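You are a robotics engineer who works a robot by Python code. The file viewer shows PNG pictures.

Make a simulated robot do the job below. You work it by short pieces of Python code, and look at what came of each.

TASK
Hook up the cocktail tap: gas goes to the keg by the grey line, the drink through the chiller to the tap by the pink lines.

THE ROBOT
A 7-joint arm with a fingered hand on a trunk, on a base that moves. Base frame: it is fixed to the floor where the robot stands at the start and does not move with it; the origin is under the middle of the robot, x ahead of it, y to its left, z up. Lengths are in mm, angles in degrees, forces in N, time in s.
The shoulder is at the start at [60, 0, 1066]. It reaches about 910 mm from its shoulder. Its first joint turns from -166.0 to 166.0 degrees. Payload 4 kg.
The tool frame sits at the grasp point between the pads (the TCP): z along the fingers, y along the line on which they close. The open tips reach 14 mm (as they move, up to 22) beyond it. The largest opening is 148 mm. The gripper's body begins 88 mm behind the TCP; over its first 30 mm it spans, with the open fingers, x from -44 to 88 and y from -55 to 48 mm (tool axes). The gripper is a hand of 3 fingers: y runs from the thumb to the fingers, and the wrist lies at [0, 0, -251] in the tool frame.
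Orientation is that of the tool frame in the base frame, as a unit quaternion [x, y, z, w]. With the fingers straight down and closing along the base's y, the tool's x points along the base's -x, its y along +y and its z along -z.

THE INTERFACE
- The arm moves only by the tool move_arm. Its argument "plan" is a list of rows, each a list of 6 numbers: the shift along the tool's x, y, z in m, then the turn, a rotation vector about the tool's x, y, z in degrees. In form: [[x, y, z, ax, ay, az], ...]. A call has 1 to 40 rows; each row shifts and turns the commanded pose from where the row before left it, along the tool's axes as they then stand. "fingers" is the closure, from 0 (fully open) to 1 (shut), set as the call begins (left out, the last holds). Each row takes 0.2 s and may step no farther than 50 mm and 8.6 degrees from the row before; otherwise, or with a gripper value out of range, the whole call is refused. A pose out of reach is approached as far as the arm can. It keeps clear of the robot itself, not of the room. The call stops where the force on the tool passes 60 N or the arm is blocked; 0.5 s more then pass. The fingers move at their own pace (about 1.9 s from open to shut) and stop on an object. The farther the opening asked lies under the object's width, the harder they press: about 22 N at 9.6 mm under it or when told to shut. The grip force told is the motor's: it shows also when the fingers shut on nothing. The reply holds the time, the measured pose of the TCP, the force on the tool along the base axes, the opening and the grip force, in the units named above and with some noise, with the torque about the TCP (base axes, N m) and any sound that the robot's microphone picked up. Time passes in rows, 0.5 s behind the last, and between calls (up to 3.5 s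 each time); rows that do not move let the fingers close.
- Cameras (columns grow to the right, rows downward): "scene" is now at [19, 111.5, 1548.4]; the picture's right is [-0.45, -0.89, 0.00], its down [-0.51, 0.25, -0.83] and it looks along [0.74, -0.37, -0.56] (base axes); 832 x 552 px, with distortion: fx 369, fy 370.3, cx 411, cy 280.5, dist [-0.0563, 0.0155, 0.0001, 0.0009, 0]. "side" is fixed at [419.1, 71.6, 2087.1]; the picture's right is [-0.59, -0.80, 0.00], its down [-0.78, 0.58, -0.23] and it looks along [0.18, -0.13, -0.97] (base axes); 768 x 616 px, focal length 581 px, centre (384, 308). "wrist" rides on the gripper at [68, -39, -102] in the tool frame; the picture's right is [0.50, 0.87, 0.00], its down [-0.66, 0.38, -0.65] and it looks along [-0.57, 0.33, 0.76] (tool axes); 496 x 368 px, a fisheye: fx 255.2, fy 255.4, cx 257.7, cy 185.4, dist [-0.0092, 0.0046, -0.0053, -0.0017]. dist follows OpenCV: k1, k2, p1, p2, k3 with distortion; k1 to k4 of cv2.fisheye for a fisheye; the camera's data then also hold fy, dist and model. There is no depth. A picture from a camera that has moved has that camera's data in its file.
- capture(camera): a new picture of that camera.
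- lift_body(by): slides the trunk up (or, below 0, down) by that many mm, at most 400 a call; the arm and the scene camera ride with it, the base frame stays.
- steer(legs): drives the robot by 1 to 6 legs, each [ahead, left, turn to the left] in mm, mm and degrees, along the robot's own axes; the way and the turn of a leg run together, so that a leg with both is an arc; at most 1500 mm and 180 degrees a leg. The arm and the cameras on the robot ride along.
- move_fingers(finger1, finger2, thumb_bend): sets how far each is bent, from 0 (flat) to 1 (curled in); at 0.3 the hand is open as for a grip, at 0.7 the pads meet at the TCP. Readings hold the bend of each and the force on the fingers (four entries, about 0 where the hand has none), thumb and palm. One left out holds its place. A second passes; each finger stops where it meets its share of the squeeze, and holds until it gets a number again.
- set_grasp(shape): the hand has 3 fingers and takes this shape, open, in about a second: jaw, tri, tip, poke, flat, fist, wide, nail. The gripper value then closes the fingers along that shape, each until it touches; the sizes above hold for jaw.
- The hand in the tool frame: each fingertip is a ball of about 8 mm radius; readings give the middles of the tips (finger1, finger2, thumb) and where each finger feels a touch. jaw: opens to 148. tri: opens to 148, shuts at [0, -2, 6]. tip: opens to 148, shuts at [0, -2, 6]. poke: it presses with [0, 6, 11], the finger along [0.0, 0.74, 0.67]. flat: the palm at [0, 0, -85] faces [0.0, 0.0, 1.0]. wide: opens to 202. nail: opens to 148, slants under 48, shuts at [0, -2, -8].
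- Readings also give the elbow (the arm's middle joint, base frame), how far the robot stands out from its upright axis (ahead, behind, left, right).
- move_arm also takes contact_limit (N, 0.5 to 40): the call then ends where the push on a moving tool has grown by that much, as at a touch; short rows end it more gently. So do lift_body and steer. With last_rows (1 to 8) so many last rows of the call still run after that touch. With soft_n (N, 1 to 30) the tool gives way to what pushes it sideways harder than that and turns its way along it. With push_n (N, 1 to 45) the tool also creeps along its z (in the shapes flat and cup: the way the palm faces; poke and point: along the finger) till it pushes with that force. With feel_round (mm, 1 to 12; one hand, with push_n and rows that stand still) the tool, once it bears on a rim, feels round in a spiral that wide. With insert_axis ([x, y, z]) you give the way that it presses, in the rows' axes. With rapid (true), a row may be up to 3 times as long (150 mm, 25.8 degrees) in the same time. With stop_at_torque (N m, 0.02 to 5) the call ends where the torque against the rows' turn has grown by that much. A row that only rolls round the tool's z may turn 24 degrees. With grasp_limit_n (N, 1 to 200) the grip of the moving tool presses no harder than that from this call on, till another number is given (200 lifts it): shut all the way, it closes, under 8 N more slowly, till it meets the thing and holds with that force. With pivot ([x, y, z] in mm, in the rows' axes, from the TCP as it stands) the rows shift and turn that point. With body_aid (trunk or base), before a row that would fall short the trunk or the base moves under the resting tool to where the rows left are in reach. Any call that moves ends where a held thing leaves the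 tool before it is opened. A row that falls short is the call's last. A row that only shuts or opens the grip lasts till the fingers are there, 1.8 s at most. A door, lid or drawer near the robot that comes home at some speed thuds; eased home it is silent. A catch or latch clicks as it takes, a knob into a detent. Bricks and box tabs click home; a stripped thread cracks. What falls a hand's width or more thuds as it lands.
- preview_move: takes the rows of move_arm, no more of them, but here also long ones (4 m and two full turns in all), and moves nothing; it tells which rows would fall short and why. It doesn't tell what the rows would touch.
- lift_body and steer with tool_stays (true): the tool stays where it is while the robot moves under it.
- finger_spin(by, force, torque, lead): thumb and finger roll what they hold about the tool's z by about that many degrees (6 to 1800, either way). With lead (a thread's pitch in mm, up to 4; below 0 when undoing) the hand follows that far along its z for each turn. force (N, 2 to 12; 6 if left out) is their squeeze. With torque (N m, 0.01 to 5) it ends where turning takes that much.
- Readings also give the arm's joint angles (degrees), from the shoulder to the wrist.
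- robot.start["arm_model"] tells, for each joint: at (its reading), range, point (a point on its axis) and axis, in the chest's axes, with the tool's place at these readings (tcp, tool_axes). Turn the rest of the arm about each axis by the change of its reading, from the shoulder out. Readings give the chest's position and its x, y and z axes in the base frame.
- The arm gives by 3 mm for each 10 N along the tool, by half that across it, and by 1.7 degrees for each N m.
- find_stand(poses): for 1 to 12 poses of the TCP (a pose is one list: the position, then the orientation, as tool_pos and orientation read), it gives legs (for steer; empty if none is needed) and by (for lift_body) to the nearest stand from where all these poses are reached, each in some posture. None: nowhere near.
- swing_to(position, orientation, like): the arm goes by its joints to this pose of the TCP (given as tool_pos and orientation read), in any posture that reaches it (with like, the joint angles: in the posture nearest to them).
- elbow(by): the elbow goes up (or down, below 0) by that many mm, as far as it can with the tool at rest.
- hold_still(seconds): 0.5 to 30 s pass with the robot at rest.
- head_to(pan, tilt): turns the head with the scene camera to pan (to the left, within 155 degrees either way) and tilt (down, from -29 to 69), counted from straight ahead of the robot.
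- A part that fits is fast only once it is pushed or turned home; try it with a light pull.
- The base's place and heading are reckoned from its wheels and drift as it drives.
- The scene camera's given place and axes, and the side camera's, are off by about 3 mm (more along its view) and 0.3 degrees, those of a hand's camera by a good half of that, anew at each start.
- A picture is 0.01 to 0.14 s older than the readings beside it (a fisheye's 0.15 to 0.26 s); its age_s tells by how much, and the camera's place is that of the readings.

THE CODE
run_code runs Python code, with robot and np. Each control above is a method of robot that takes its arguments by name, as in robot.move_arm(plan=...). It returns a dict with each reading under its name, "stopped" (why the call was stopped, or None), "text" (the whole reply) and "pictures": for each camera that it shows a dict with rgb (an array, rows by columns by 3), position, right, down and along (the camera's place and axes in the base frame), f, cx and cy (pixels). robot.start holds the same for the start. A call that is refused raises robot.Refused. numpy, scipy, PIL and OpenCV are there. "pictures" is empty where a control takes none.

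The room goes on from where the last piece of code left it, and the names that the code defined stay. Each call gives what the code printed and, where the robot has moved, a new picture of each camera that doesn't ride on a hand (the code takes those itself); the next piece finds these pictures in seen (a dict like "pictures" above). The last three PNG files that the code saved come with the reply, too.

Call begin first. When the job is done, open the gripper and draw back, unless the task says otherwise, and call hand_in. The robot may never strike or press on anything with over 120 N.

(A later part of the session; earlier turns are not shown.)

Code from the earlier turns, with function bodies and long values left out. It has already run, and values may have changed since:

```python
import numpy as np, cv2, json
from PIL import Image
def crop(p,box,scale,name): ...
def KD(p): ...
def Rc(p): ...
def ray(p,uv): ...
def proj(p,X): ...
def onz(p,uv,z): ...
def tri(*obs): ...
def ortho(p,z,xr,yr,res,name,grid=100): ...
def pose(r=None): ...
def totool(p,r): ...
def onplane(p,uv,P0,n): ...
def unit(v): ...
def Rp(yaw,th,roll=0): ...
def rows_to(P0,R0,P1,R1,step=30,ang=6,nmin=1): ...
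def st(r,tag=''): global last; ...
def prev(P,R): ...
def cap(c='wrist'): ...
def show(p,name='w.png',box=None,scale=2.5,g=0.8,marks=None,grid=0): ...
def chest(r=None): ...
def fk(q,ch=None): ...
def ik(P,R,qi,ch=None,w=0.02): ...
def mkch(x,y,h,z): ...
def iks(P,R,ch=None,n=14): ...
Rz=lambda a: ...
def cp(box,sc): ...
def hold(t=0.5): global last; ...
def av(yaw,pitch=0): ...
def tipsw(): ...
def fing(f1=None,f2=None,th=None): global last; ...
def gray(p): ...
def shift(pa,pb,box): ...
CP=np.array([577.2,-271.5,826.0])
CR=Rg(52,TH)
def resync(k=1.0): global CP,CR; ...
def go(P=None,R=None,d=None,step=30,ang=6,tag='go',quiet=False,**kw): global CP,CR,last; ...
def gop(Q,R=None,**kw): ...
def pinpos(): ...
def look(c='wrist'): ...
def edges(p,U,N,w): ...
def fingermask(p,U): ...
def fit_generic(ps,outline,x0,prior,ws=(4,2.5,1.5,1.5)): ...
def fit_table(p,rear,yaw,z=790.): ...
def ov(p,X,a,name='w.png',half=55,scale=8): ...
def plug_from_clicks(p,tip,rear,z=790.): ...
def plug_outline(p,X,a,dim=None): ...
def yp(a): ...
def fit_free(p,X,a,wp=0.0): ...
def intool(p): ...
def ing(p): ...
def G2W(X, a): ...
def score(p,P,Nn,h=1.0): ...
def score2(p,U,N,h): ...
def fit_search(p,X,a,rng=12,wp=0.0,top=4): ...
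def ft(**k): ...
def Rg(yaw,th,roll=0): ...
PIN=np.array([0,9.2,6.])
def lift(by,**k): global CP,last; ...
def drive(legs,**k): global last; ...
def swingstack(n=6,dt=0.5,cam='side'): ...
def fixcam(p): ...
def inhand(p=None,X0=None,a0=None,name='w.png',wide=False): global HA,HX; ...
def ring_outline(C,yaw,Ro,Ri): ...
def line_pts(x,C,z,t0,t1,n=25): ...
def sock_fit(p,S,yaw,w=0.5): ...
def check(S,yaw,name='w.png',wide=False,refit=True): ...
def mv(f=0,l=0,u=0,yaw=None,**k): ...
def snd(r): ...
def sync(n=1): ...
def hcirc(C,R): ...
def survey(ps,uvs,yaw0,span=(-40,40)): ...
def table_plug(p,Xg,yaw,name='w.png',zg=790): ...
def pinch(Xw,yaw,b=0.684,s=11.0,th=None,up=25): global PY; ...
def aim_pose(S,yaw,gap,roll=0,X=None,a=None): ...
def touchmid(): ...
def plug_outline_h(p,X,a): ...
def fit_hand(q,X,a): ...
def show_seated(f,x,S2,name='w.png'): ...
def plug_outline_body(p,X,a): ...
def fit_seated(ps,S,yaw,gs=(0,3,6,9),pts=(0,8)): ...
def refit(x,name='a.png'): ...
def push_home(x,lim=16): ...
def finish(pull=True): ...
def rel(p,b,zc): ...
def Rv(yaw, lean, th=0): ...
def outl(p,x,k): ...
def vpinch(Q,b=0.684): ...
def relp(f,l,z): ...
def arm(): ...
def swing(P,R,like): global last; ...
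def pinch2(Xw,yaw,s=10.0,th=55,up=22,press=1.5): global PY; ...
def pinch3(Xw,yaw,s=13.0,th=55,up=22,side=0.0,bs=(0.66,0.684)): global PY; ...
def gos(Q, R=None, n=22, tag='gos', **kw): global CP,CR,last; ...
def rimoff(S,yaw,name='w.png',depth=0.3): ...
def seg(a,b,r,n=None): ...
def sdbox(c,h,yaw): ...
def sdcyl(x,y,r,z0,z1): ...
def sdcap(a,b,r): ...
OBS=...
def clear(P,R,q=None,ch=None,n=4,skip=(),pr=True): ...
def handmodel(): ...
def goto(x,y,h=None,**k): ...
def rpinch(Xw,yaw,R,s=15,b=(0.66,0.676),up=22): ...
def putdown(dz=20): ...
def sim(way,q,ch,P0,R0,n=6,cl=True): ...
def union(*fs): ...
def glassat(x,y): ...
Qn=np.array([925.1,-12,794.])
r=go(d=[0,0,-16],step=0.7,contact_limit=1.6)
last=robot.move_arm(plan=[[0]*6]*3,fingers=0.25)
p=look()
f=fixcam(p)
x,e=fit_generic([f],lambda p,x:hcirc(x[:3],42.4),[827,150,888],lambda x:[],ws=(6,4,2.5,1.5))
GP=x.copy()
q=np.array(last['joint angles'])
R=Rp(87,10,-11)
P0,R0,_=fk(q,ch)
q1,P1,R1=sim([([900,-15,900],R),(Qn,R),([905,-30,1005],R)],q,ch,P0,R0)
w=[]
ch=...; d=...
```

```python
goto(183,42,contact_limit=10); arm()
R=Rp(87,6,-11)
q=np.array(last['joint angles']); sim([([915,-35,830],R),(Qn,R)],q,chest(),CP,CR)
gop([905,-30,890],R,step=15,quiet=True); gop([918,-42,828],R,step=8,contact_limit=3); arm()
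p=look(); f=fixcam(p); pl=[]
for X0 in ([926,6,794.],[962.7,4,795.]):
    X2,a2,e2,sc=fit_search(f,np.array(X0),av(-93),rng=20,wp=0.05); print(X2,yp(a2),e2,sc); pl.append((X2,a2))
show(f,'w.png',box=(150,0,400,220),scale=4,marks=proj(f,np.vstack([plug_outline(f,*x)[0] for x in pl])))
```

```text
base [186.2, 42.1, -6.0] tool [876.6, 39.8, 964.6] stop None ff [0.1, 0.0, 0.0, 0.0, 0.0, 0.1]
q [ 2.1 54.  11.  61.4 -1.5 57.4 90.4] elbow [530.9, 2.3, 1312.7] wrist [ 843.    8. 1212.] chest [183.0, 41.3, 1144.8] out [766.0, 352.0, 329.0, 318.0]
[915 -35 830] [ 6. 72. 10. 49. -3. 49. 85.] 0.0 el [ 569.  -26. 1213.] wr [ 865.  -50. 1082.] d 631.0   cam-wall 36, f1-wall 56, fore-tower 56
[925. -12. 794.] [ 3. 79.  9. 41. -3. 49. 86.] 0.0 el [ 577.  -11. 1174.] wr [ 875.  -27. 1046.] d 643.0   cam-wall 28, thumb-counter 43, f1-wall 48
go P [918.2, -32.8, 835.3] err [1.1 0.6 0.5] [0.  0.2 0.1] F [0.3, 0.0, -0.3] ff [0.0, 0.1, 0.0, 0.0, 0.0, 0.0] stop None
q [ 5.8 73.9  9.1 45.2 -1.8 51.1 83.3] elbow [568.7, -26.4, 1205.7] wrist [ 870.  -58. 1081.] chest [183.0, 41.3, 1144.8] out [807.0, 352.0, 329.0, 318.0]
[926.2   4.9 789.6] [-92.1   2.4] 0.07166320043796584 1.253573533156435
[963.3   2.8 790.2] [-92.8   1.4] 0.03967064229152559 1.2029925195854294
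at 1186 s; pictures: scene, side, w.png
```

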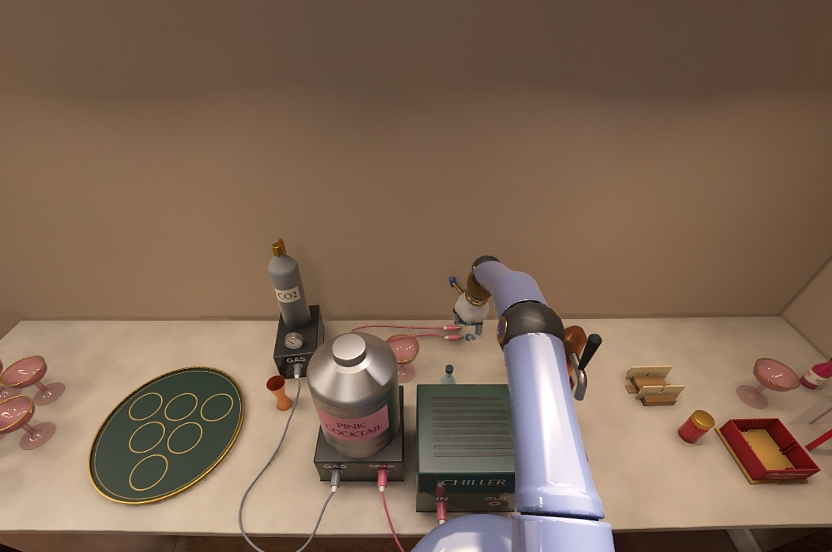

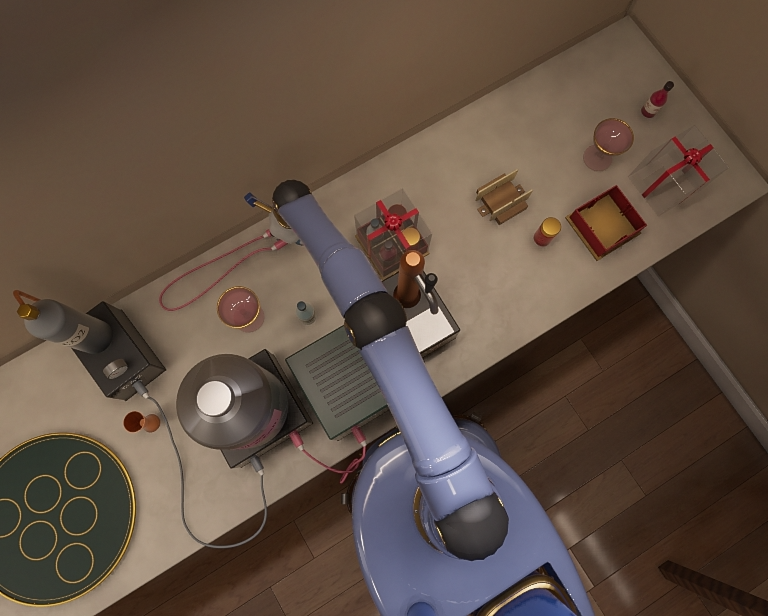

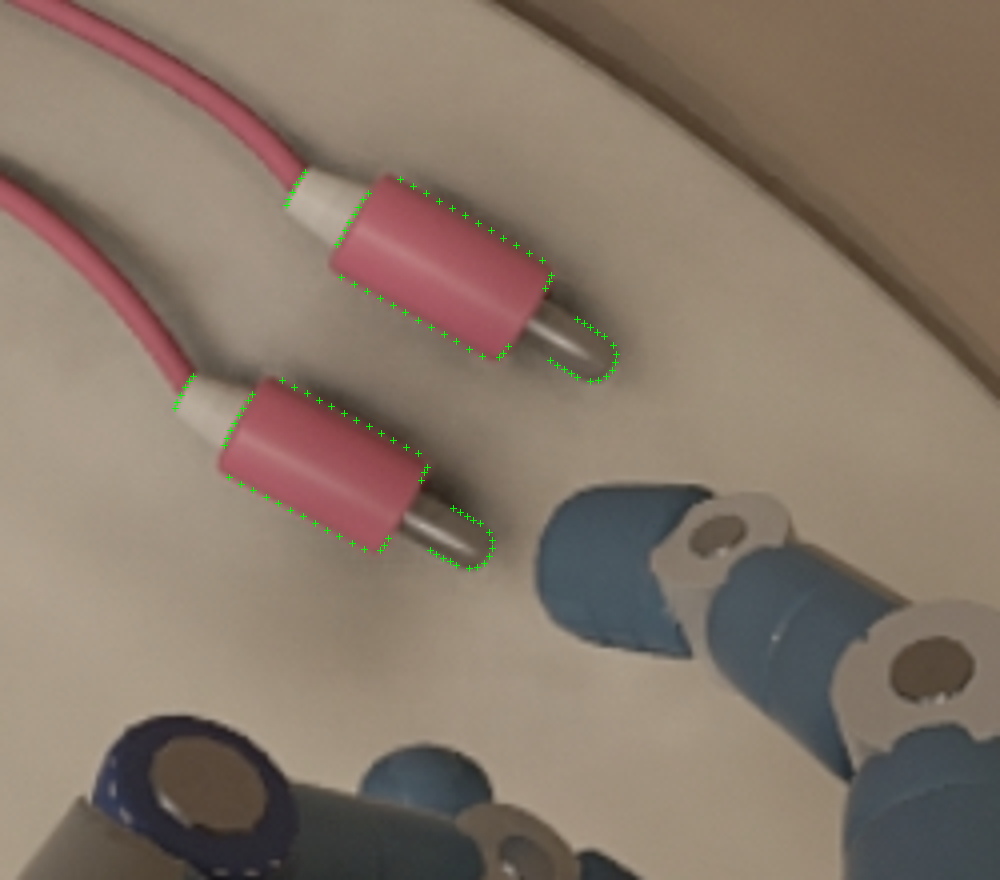

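```python
XN,YN=np.array([926.2,4.9,789.8]),-92.3
Q=XN+14.5*av(YN); R=Rp(87.7,6,-10.5)
gop(Q+[-0.5,0,26],R,step=6,quiet=True,contact_limit=3)
fing(0.64,0.628,None)
gop(Q+[-0.5,0,10],step=2,contact_limit=2)
p=look(); f=fixcam(p); X2,a2,e2,sc=fit_search(f,XN,av(YN),rng=6,wp=0.05); print(X2,yp(a2),e2,sc)
show(f,'w.png',box=(190,80,340,220),scale=6,marks=proj(f,plug_outline(f,X2,a2)[0]))
```

```text
fing [0.64, 0.62, 1.0] [[17.5, 8.8, 6.5], [-20.3, 11.1, 6.7], [0.0, 29.2, -39.3]] ff [0.0, 0.0, 0.0, 0.0, 0.1, 0.1] grip 0.0 F [0.4, -0.4, 0.3]
go P [925.4, -0.7, 806.5] err [ 1.2  0.3 -0.1] [-0.   0.  -0.1] F [0.3, 0.2, 0.7] ff [0.0, 0.1, 0.0, 0.0, 0.1, 0.0] stop None
[926.1   5.2 790.7] [-92.3   1.2] 0.013305058767451652 1.1615627114225329
at 1192 s; pictures: scene, side, w.png
```

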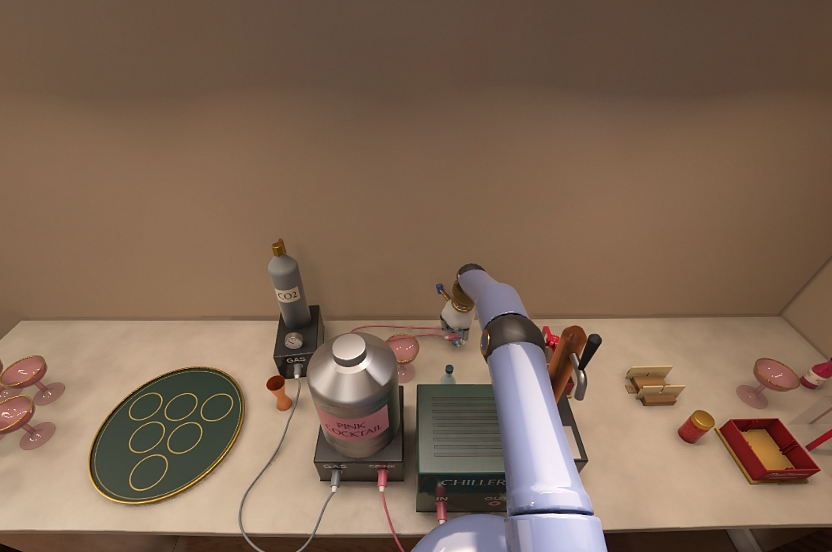

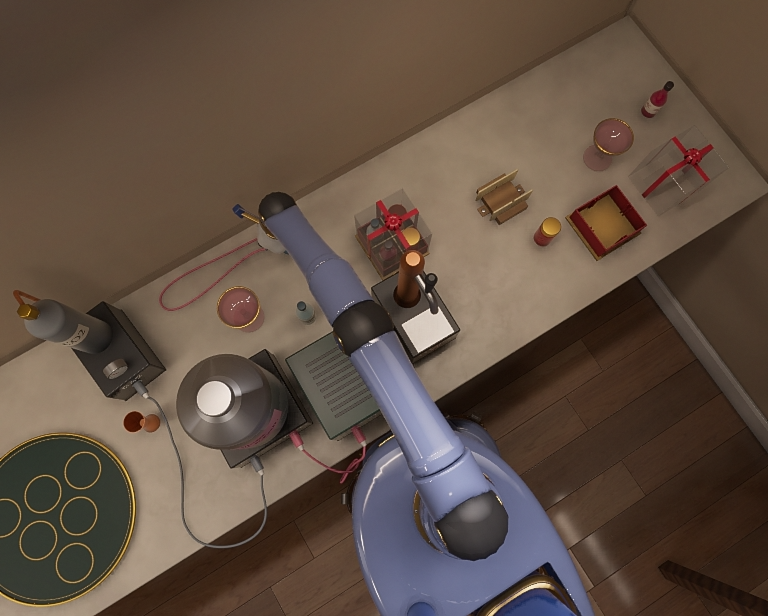

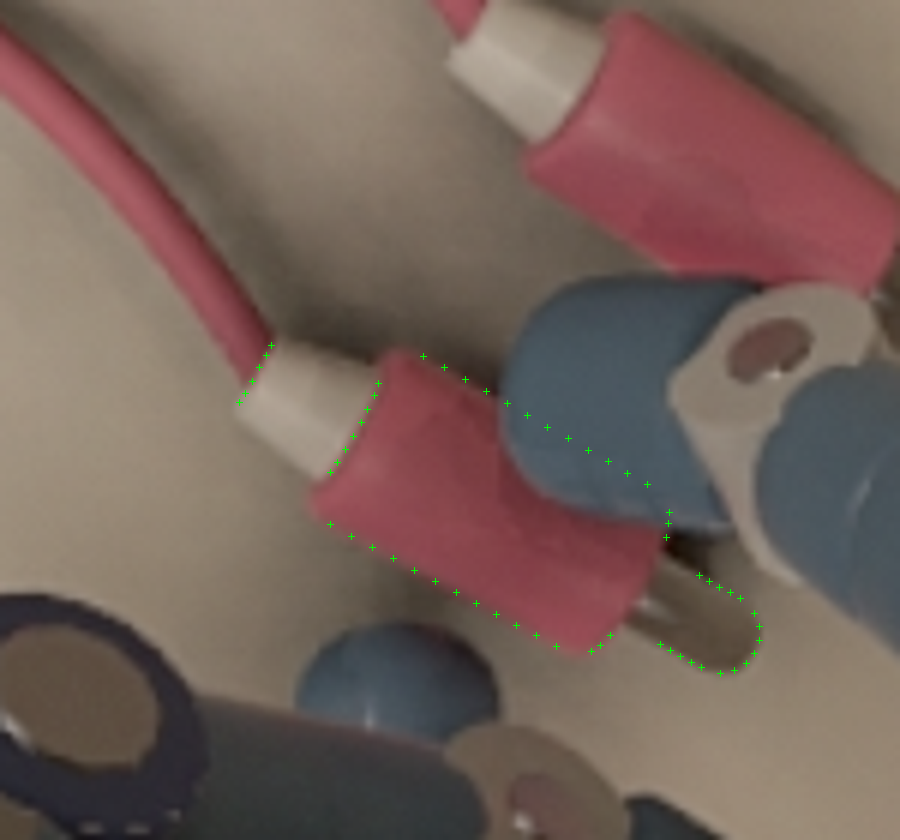

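```python
r=go(d=[0,0,-14],step=0.7,contact_limit=1.3); print(last.get('touch'),pinpos())
hold(); print(last['finger forces'])
if max(last['finger forces'][:2])>0.8: go(d=[0,0,0.5],quiet=True)
fing(0.647,0.647,None); print(last.get('touch'))
r=go(d=[0,0,-2],step=0.4,contact_limit=1.0); print(last.get('touch'),pinpos())
fing(0.662,0.662,None); print(last.get('touch'))
go(d=[-2,0,10],step=2); print(last['fingertips'],last.get('touch'))
pA=look(); hold(4); pB=look(); print(last['finger forces'],last.get('touch'))
Image.fromarray(np.hstack([show(p_,None,box=(190,80,340,220),scale=5) for p_ in (pA,pB)])).save('w.png')
```

```text
go P [925.6, -1.7, 798.8] err [ 1.4 -0.7  6.2] [-0.   0.  -0.1] F [0.5, 0.8, 2.0] ff [0.0, 0.8, 0.0, 0.0, 0.0, 0.1] stop stopped in row 12: the force on the tool changed by as much as was asked; the commanded pose now lies on the row's line, as far along as the tool got
[None, [-20.6, 10.4, 15.2], None] [926.5 -10.3 792. ]
[0.1, 0.4, 0.1, 0.0, 0.0, 0.0]
fing [0.64, 0.64, 1.0] [[17.5, 8.8, 6.5], [-17.2, 10.5, 6.2], [0.0, 29.2, -39.3]] ff [0.0, 0.1, 0.0, 0.0, 0.0, 0.0] grip 0.0 F [0.2, -0.1, -0.6]
None
go P [924.3, -2.7, 799.0] err [-1.3 -1.   2.2] [-0.  0. -0.] F [0.0, -0.3, 0.8] ff [0.1, 0.6, 0.0, 0.0, 0.0, 0.0] stop stopped in row 5: the force on the tool changed by as much as was asked; the commanded pose now lies on the row's line, as far along as the tool got
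[None, [-16.7, 7.7, 14.8], None] [925.2 -11.3 792.2]
fing [0.69, 0.62, 1.0] [[8.9, 8.0, 3.1], [-18.3, 12.9, 6.0], [-0.2, 28.4, -38.5]] ff [5.8, 7.5, 0.0, 0.0, 0.1, 0.1] grip 6.4 F [-0.5, 0.1, 1.7]
[[3.1, 9.1, 4.5], [-14.0, 13.4, 6.8], None]
go P [923.0, 1.0, 807.9] err [ 0.7  3.7 -1.1] [-0.  0. -0.] F [-0.5, -0.2, 0.3] ff [4.9, 5.2, 0.0, 0.0, 0.1, 0.0] stop None
[[8.3, 6.8, 3.6], [-19.8, 15.1, 5.9], [-0.3, 28.2, -38.6]] [[3.3, 10.2, 4.6], [-14.7, 12.3, 6.3], None]
[4.9, 5.3, 0.1, 0.1, 0.1, 0.0] [[3.3, 9.5, 5.2], [-15.2, 13.1, 6.0], None]
at 1207 s; pictures: scene, side, w.png
```

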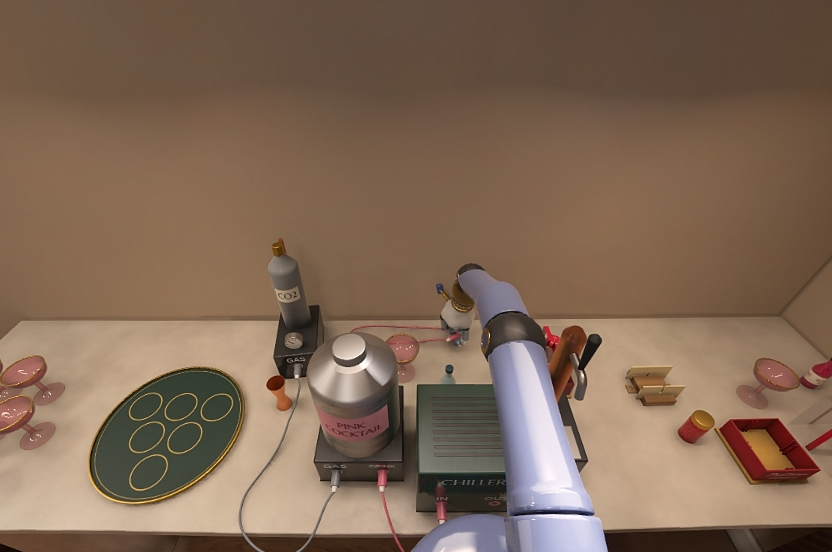

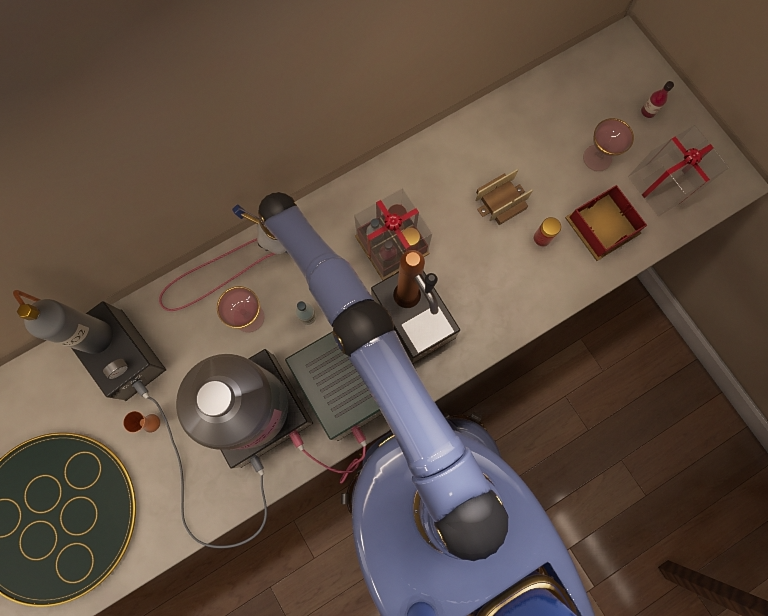

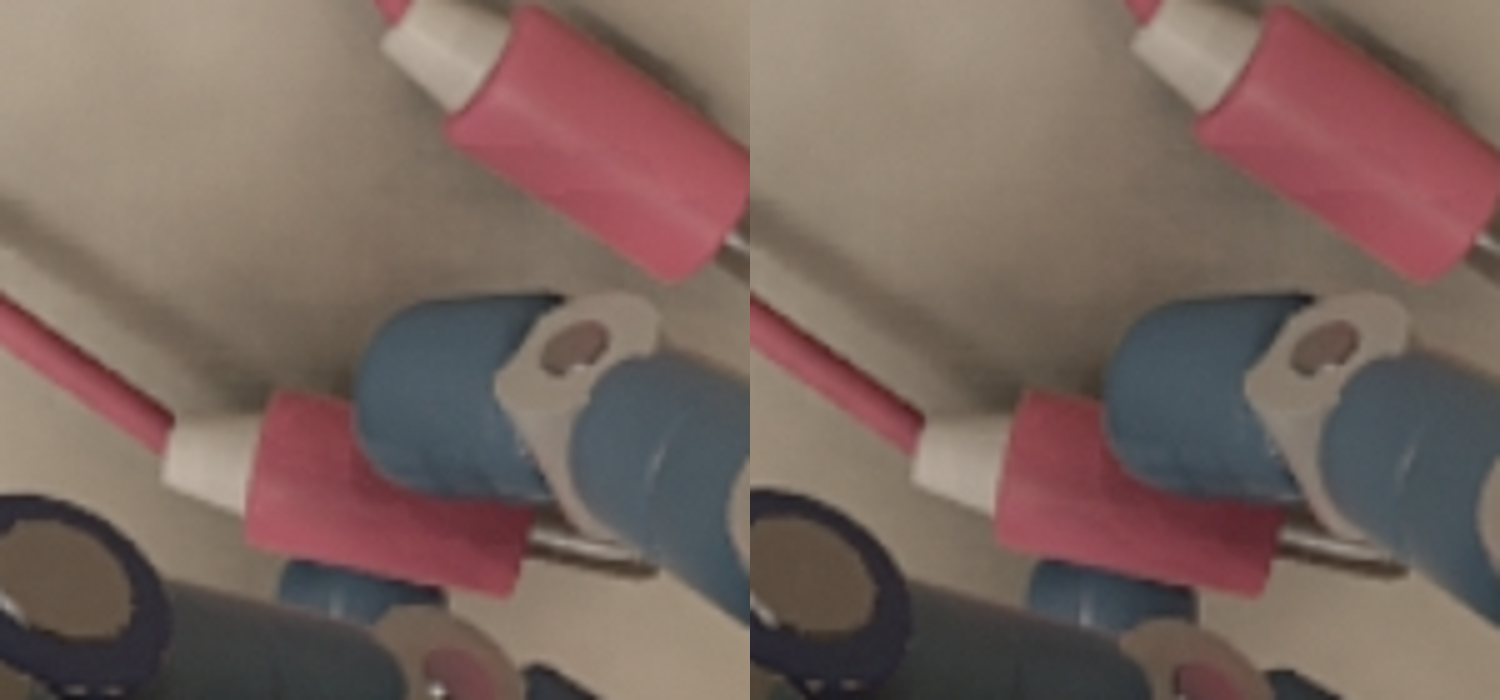

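```python
q=np.array(last['joint angles']); R2=Rp(82,6,-6)
sim([([876,-45,800],R2)],q,chest(),CP,CR)
gop([876,-45,800],R2,step=6,ang=2,contact_limit=3); print(last['finger forces'])
r=go(d=[0,0,-12],step=0.8,contact_limit=1.2); print(pinpos())
go(d=[0,0,0.7],quiet=True)
fing(0.66,0.61,None); fing(0.615,0.605,None)
go(d=[0,-20,32],step=6,quiet=True)
p=look(); f=fixcam(p); X2,a2,e2,sc=fit_search(f,np.array([870,-32,790.]),av(-88),rng=20,wp=0.05); print(X2,yp(a2),e2,sc)
show(f,'w.png',scale=2,marks=proj(f,plug_outline(f,X2,a2)[0]))
```

```text
[876 -45 800] [ 6. 71.  7. 55. -1. 47. 88.] 0.0 el [ 567.  -30. 1218.] wr [ 847.  -59. 1055.] d 618.0   cam-wall 34, thumb-counter 51, f1-wall 56
go P [877.0, -35.8, 805.9] err [ 0.5  0.7 -1. ] [-0.2 -0.   0.4] F [-0.2, 0.3, -0.6] ff [5.0, 5.2, 0.0, 0.1, 0.0, 0.0] stop None
[5.0, 5.2, 0.0, 0.1, 0.0, 0.0]
go P [877.4, -34.8, 798.5] err [0.9 1.7 3.6] [-0.2 -0.2  0.5] F [0.6, 0.3, 0.5] ff [5.2, 5.9, 0.1, 0.1, 0.0, 0.0] stop stopped in row 11: the force on the tool changed by as much as was asked; the commanded pose now lies on the row's line, as far along as the tool got
[877.  -43.4 791.6]
fing [0.66, 0.61, 1.0] [[13.1, 8.6, 6.4], [-20.9, 12.4, 6.2], [0.4, 28.5, -38.9]] ff [0.1, 0.0, 0.1, 0.0, 0.1, 0.0] grip 0.0 F [0.1, 0.5, -0.6]
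fing [0.61, 0.6, 1.0] [[20.2, 11.9, 6.3], [-23.1, 13.6, 6.0], [-0.8, 28.4, -39.8]] ff [0.0, 0.0, 0.0, 0.1, 0.1, 0.1] grip 0.1 F [0.4, -0.2, 0.1]
[874.1 -26.7 788.3] [-92.1   1.6] 0.028308229751194222 1.247021270893885
at 1219 s; pictures: scene, side, w.png
```

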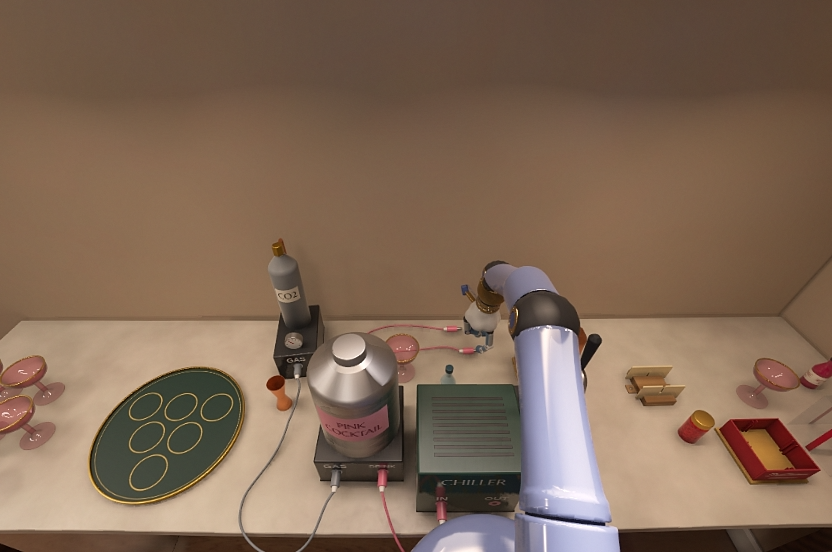

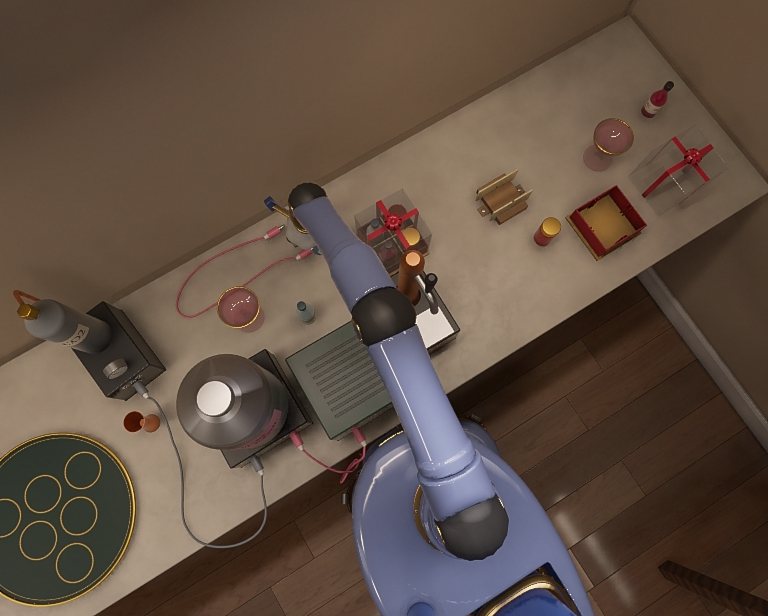

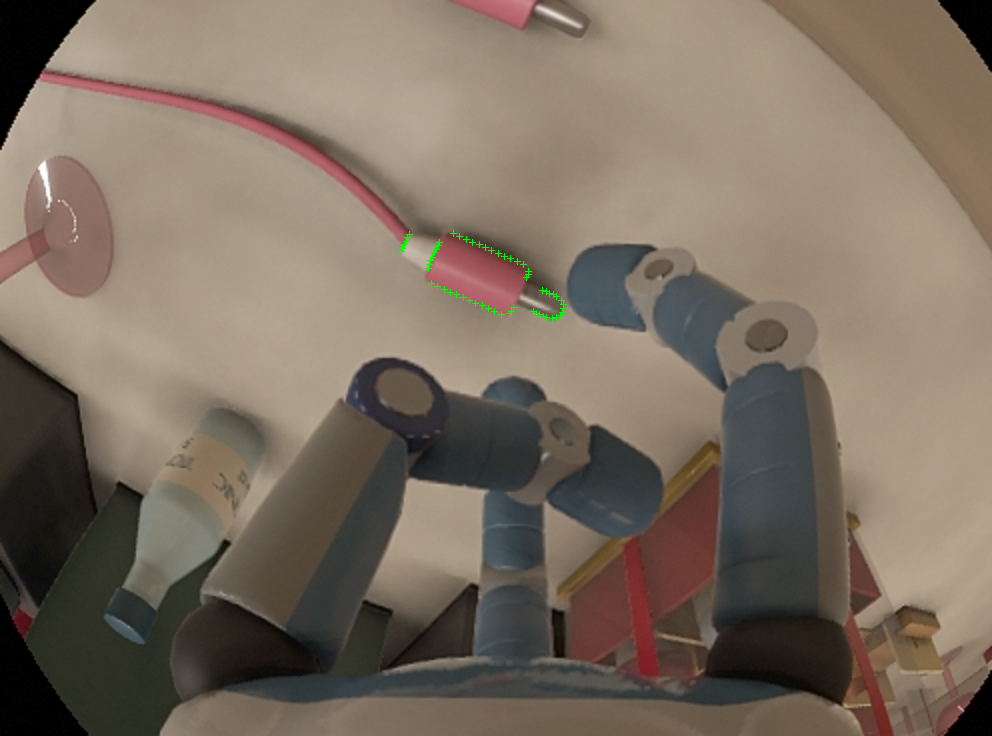

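```python
def sqpinch(Xw,yaw,R,s=14,b=0.66,up=22):
    Q=Xw+s*av(yaw)
    gop(Q+[0,0,up],R,step=6,ang=3,quiet=True,contact_limit=3)
    gop(Q+[0,0,9],step=3,quiet=True,contact_limit=3)
    fing(0.63,0.63,None)
    r=gop(Q+[0,0,-7],step=0.7,contact_limit=1.3); print(last.get('touch'),pinpos())
    for i in range(5):
        hold()
        if max(last['finger forces'][:2])<0.2 and i>0: break
        go(d=[0,0,0.5],quiet=True)
    print(pinpos())
    fing(b,b,None); print(last.get('touch'))
    go(d=[0,0,10],step=2); print(last['fingertips'],last.get('touch'))
X,y,e=fit_table(f,X2,yp(a2)[0],789.5); print(X,y)
sqpinch(0.5*(X+X2)+[0,0,0.8],-92.1,Rp(87.9,8,-1.5))
pA=look(); show(pA,'w.png',box=(190,80,340,220),scale=5); arm()
```

```text
[874.5 -26.6 789.5] -92.6781304574964
fing [0.63, 0.63, 1.0] [[17.4, 9.3, 6.2], [-18.3, 11.3, 5.8], [0.4, 29.6, -38.8]] ff [0.1, 0.0, 0.0, 0.0, 0.0, 0.0] grip 0.1 F [0.6, 0.2, -0.3]
go P [874.5, -32.6, 796.8] err [ 0.6 -0.3  6.9] [-0.2 -0.2 -0.5] F [-0.8, 0.5, 0.2] ff [0.1, 0.0, 0.0, 0.0, 0.1, 0.1] stop stopped in row 15: the force on the tool changed by as much as was asked; the commanded pose now lies on the row's line, as far along as the tool got
None [874.3 -40.9 789.6]
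[874.3 -40.9 790.1]
fing [0.65, 0.66, 1.0] [[13.9, 6.7, 7.0], [-13.6, 6.4, 5.2], [0.3, 28.0, -39.6]] ff [5.9, 5.9, 0.1, 0.1, 0.1, 0.0] grip 5.7 F [0.5, 0.3, 0.1]
[[9.1, 7.6, 8.0], [-8.8, 6.7, 6.9], None]
go P [875.8, -32.9, 807.7] err [ 1.3 -0.3  0.4] [ 0. -0.  0.] F [-0.4, -0.3, -0.7] ff [5.9, 5.9, 0.0, 0.0, 0.0, 0.0] stop None
[[13.9, 6.7, 7.0], [-13.6, 6.4, 5.2], [0.3, 28.0, -39.6]] [[9.1, 5.8, 8.3], [-8.5, 6.7, 7.1], None]
q [ 6.3 76.4  8.1 44.4  0.2 58.8 82. ] elbow [572.3, -30.4, 1187.5] wrist [ 867.  -67. 1057.] chest [182.9, 41.3, 1144.8] out [786.0, 352.0, 329.0, 318.0]
at 1232 s; pictures: scene, side, w.png
```

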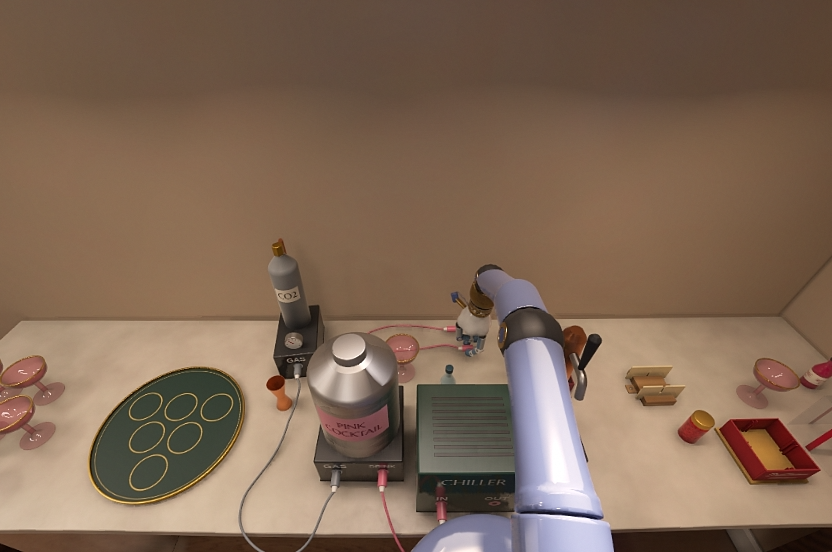

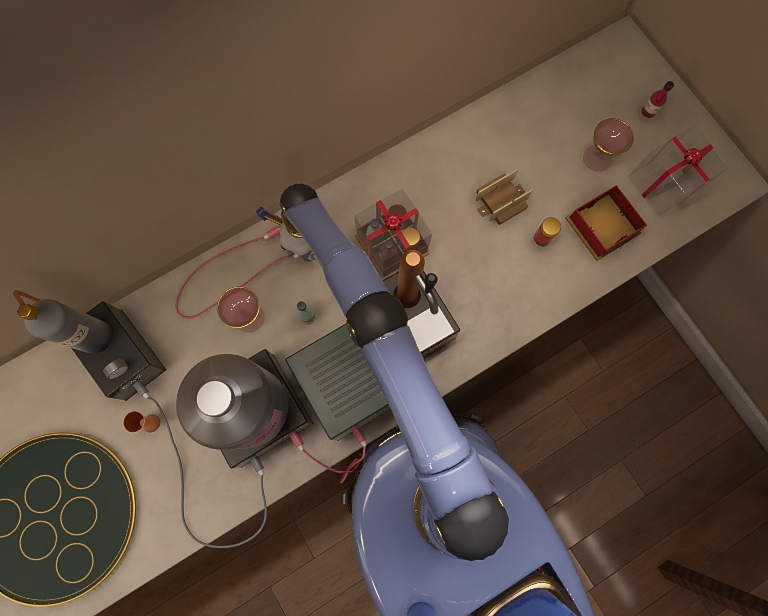

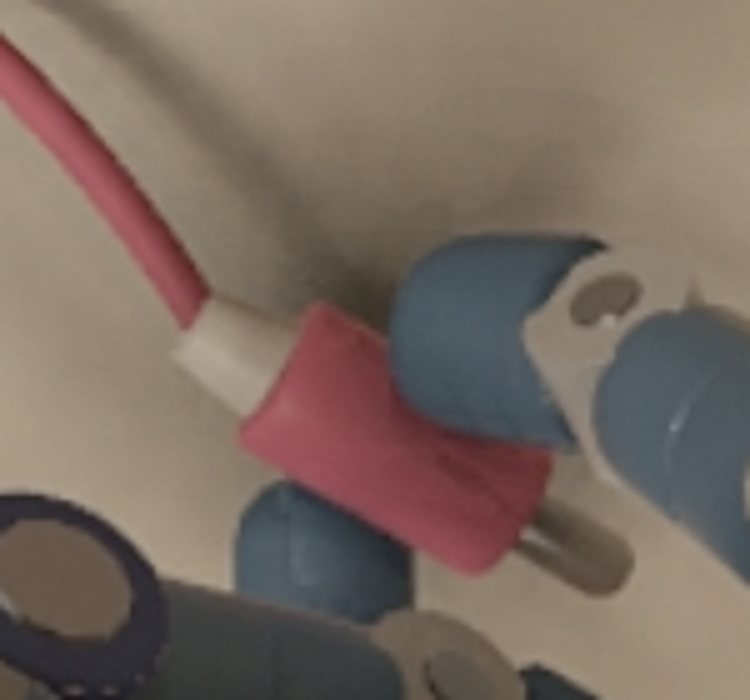

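```python
R=Rp(87.9,8,-10); q=np.array(last['joint angles'])
gos([885,-42,920],Rp(87.9,8,-6),n=12)
pB=look(); print(last['finger forces'],last.get('touch'))
if min(last['finger forces'][:2])>4.5:
    gos([890,-42,1040],R,n=12)
pC=look(); print(last['finger forces'],last.get('touch')); arm()
q=np.array(last['joint angles']); c0=np.array(last['chest position']); w=[]
for t in np.linspace(0,1,15):
    d=t*np.array([-33,-350,0]); ch=mkch(c0[0]+d[0],c0[1]+d[1],-6,c0[2]); w.append(round(clear(CP+d,CR,q,ch,pr=False,skip=('wall',))))
print(w)
Image.fromarray(np.hstack([show(p_,None,box=(190,80,340,220),scale=3.4) for p_ in (pA,pB,pC)])).save('w.png')
```

```text
gos P [883.9, -33.5, 927.4] err [-0.6  0.2  0.2] [0.1 0.  0.1] ff [5.8, 6.0] tips [[13.9, 6.7, 7.0], [-13.6, 6.4, 5.2]] stop None
[5.8, 5.9, 0.0, 0.1, 0.0, 0.1] [[8.8, 6.9, 9.1], [-8.8, 7.1, 6.6], None]
gos P [889.0, -34.4, 1048.5] err [-0.  -0.7  1.4] [0.1 0.6 0.1] ff [5.8, 5.8] tips [[13.9, 6.7, 7.0], [-13.6, 6.4, 5.2]] stop None
[5.2, 5.2, 0.0, 0.1, 0.0, 0.0] [[9.2, 7.5, 7.2], [-9.4, 7.8, 7.3], None]
q [ 7.2 52.9  8.4 48.2  2.8 70.7 82. ] elbow [524.5, -26.0, 1317.3] wrist [ 848.  -69. 1295.] chest [182.9, 41.3, 1144.8] out [782.0, 352.0, 329.0, 318.0]
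[131, 117, 106, 98, 94, 94, 97, 103, 108, 112, 120, 126, 133, 144, 158]
at 1239 s; pictures: scene, side, w.png
```

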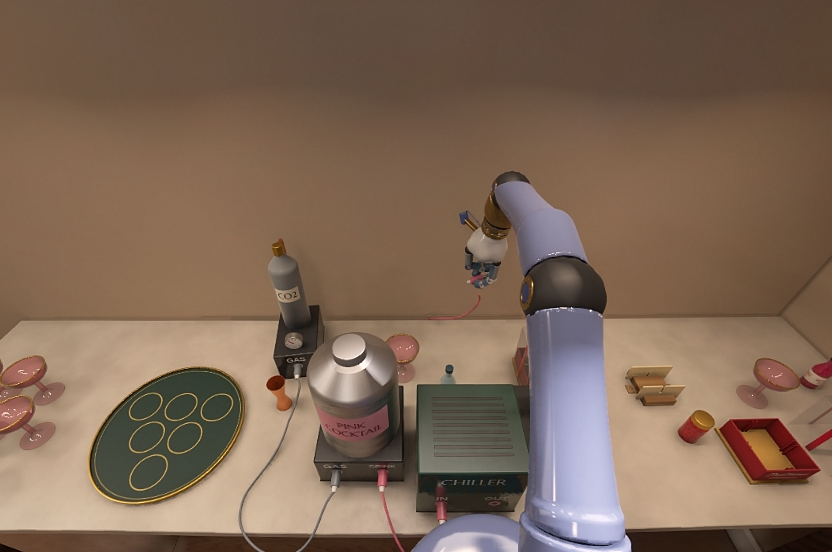

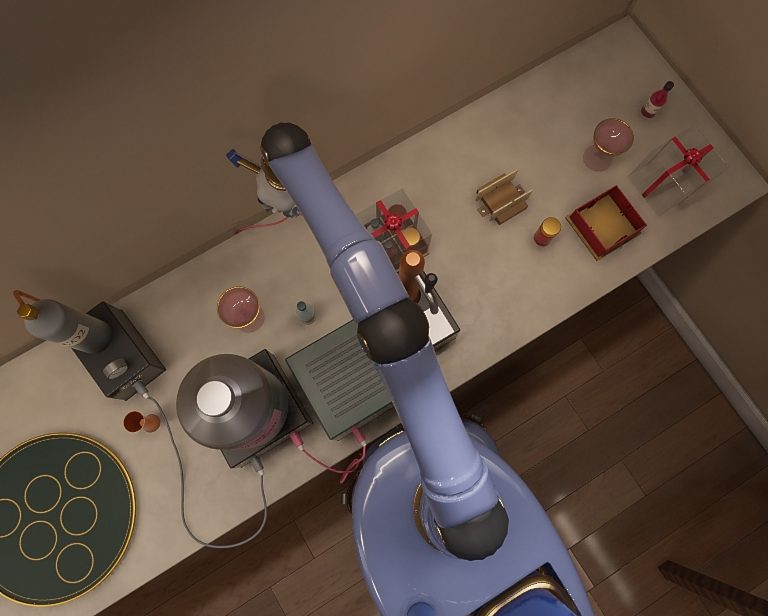

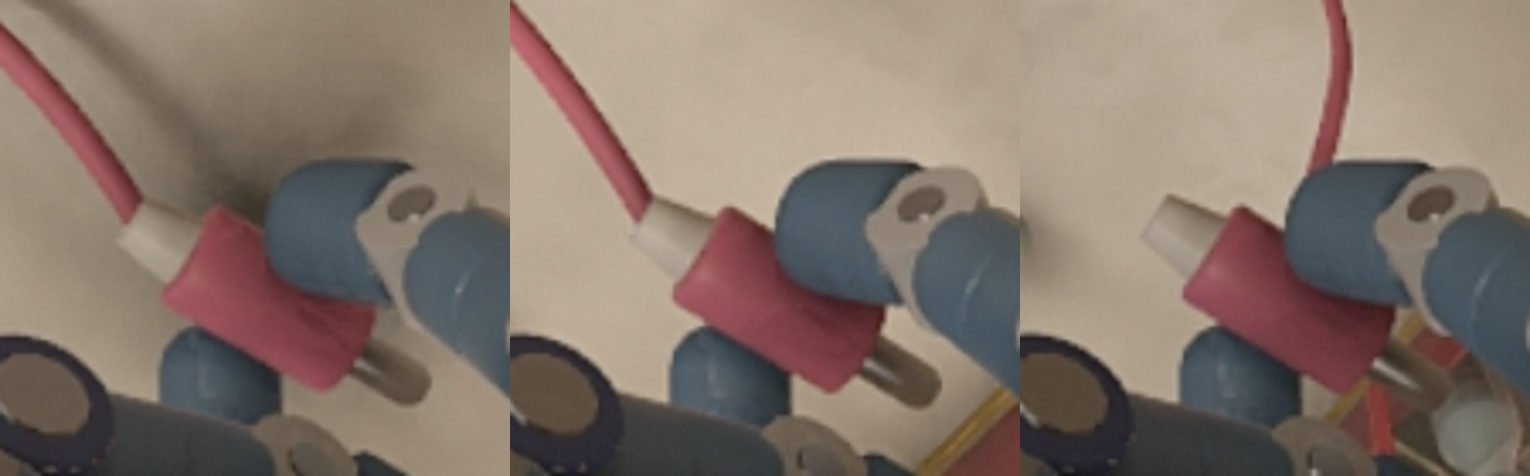

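```python
print(last['text'])
show(pC,'a.png',scale=2)
r=hold(1.0); snd(r); print(r['mean force'],r['finger forces'])
pD=look(); snd(last); show(pD,'w.png',scale=2)
```

```text
clock: 1238.8
tool_pos: [889.1, -34.3, 1048.3]
orientation: [0.994, -0.012, 0.083, -0.069]
force: [0.0, -0.6, 0.6]
mean force: [-0.2, 0.24, -0.53]
ft_torque: [0.01, -0.01, 0.05]
opening: 36.7
gripper_force: 5.5
shape: fingers
bend: [0.65, 0.66, 1.0]
finger forces: [5.2, 5.2, 0.0, 0.1, 0.0, 0.0]
fingertips: [[14.6, 8.0, 6.9], [-13.6, 6.4, 5.2], [-0.1, 29.1, -39.1]]
touch: [[9.2, 7.5, 7.2], [-9.4, 7.8, 7.3], -]
joint angles: [7.2, 52.9, 8.4, 48.2, 2.8, 70.7, 82.0]
elbow: [524.5, -26.0, 1317.3]
trunk travel left (down, up): [-579.0, 11.0]
robot x, y, heading: [186.1, 42.0, -6.0]
stands out: [782.0, 352.0, 329.0, 318.0]
chest position: [182.9, 41.3, 1144.8]
chest axes: [[0.9945, -0.1048, -0.0002], [0.1048, 0.9945, -0.0001], [0.0002, 0.0, 1.0]]
head pan, tilt: [-0.1, 40.0]
SOUND ['heard: thud, thud']
[-0.03, -0.3, -0.11] [0.1, 0.0, 0.0, 0.0, 0.0, 0.0]
at 1242 s; pictures: scene, side, a.png, w.png
```

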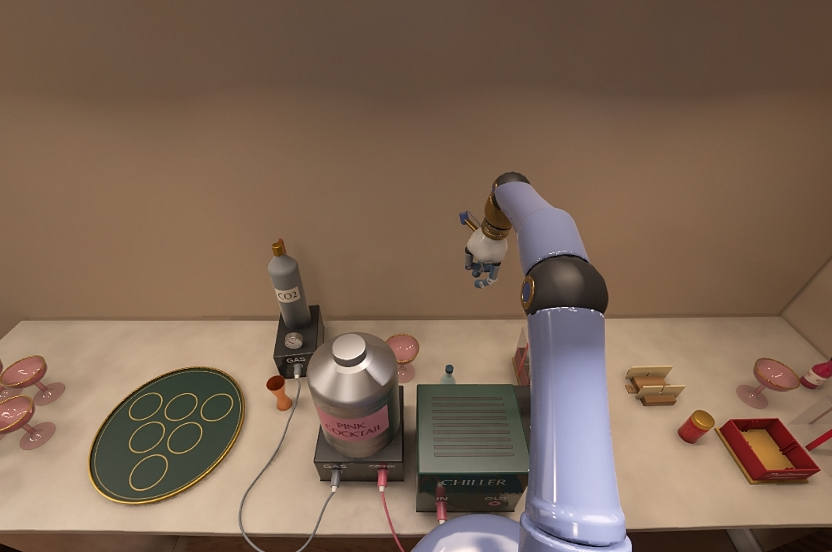

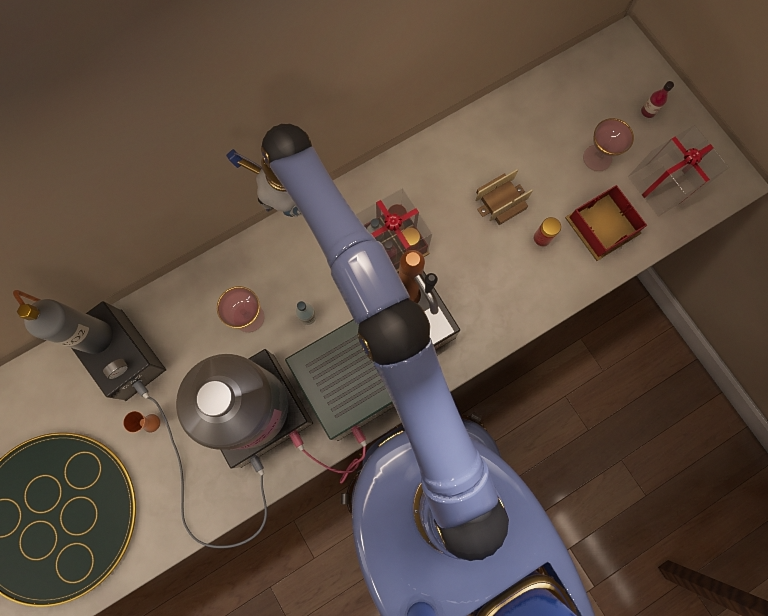

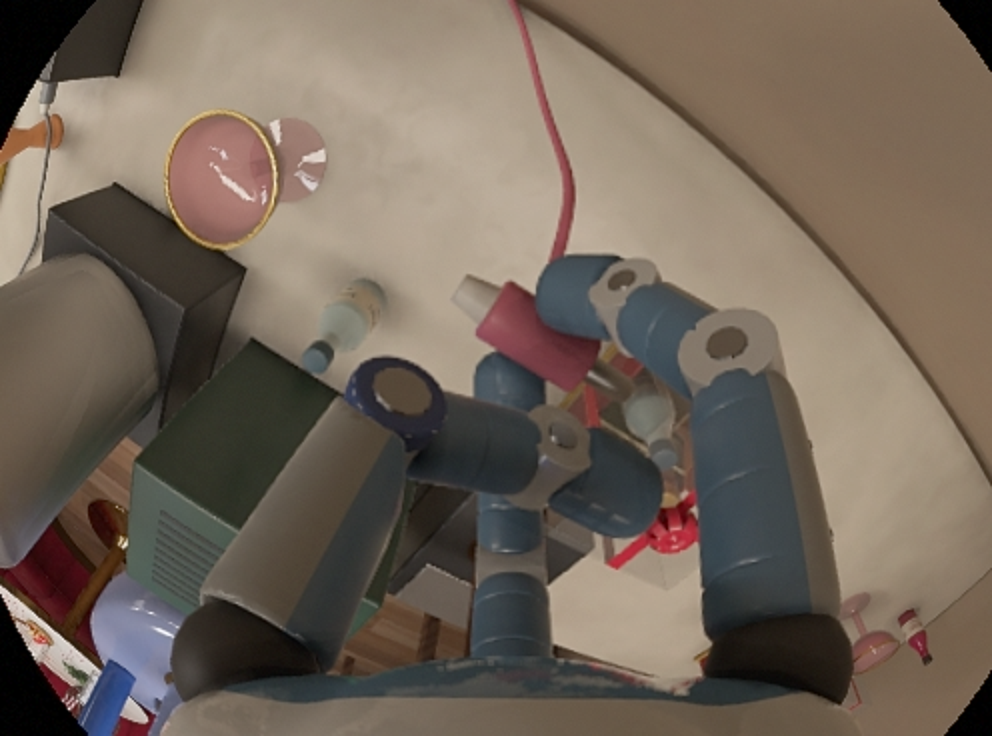

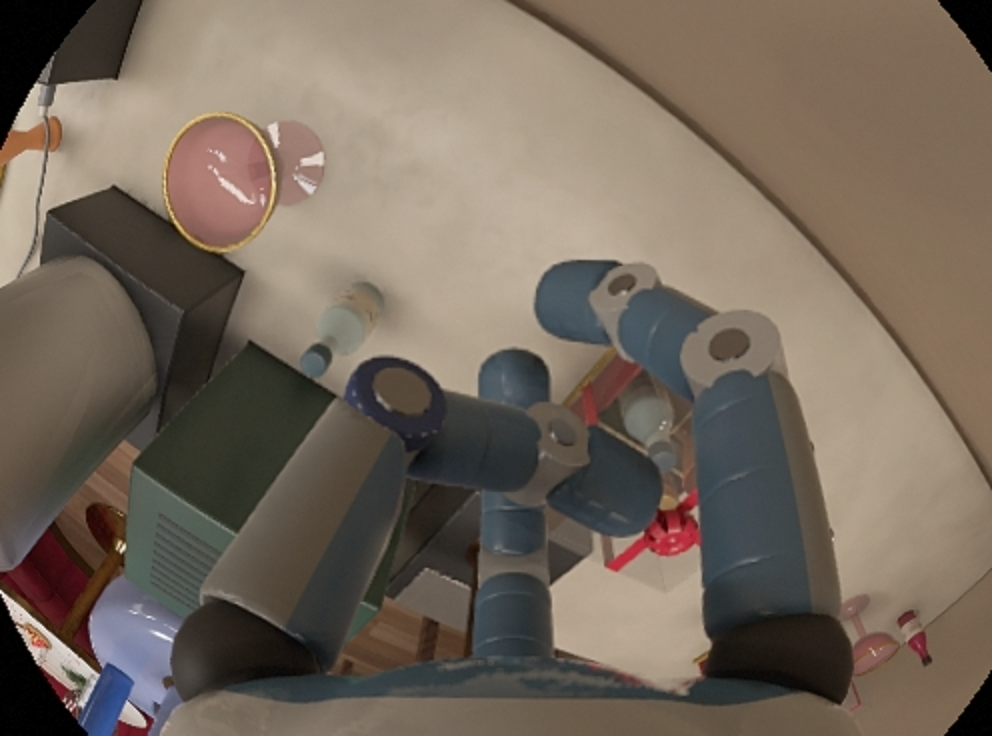

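```python
q=np.array(last['joint angles']); Rg_=Rp(90,0,0)
sim([(np.array([827,152.7,975])+Rg_@PIN,Rg_),(np.array([827,152.7,881])+Rg_@PIN,Rg_)],q,chest(),CP,CR)
go([827,152.7,975],Rg_,step=15,ang=3); arm()
fing(0.5,0.5,None)
last=robot.set_grasp(shape='tri')
last=robot.move_arm(plan=[[0]*6]*4,fingers=0.2,grasp_limit_n=5); hold(); print(last['fingertips'],last['opening'],last['bend'])
p=look(); f=fixcam(p)
x,e=fit_generic([f],lambda p,x:hcirc(x[:3],42.4),GP,lambda x:[],ws=(6,4,2.5,1.5)); print('rim',x,e)
show(f,'w.png',scale=2,marks=proj(f,np.vstack([hcirc(x,42.4)[0],[[751.3,39.3,897]]])),grid=50)
```

```text
[827. 144. 969.] [-15.  52.   4.  63.  -4.  66. 103.] 0.0 el [ 525.   83. 1325.] wr [ 827.  153. 1226.] d 602.0   f1-glass 68, f2-glass 68, palm-keg 68
[827. 144. 875.] [-15.  60.   4.  65.  -4.  56. 104.] 0.0 el [ 547.   87. 1284.] wr [ 827.  153. 1132.] d 596.0   f1-glass -20, f2-glass -20, thumb-glass 13
go P [824.8, 151.5, 977.9] err [-2.2 -1.2  2.9] [0.1 0.2 0.1] F [0.0, 0.6, 0.8] ff [0.0, 0.1, 0.1, 0.0, 0.0, 0.0] stop None
q [-14.2  51.4   6.   62.5  -5.   66.5 103.8] elbow [521.8, 82.7, 1326.1] wrist [ 827.  151. 1230.] chest [182.7, 41.2, 1145.0] out [719.0, 352.0, 329.0, 318.0]
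fing [0.5, 0.5, 1.0] [[37.8, 22.2, 5.5], [-39.1, 22.4, 5.8], [-0.1, 28.3, -37.4]] ff [0.1, 0.1, 0.0, 0.1, 0.1, 0.1] grip 0.2 F [-0.2, -0.4, 0.6]
[[57.7, 33.2, 6.3], [-58.6, 34.7, 5.9], [0.3, -66.5, 6.5]] 118.8 [0.38, 0.38, 0.37]
rim [828.4 151.6 884. ] 0.04654663164552213
at 1250 s; pictures: scene, side, w.png
```

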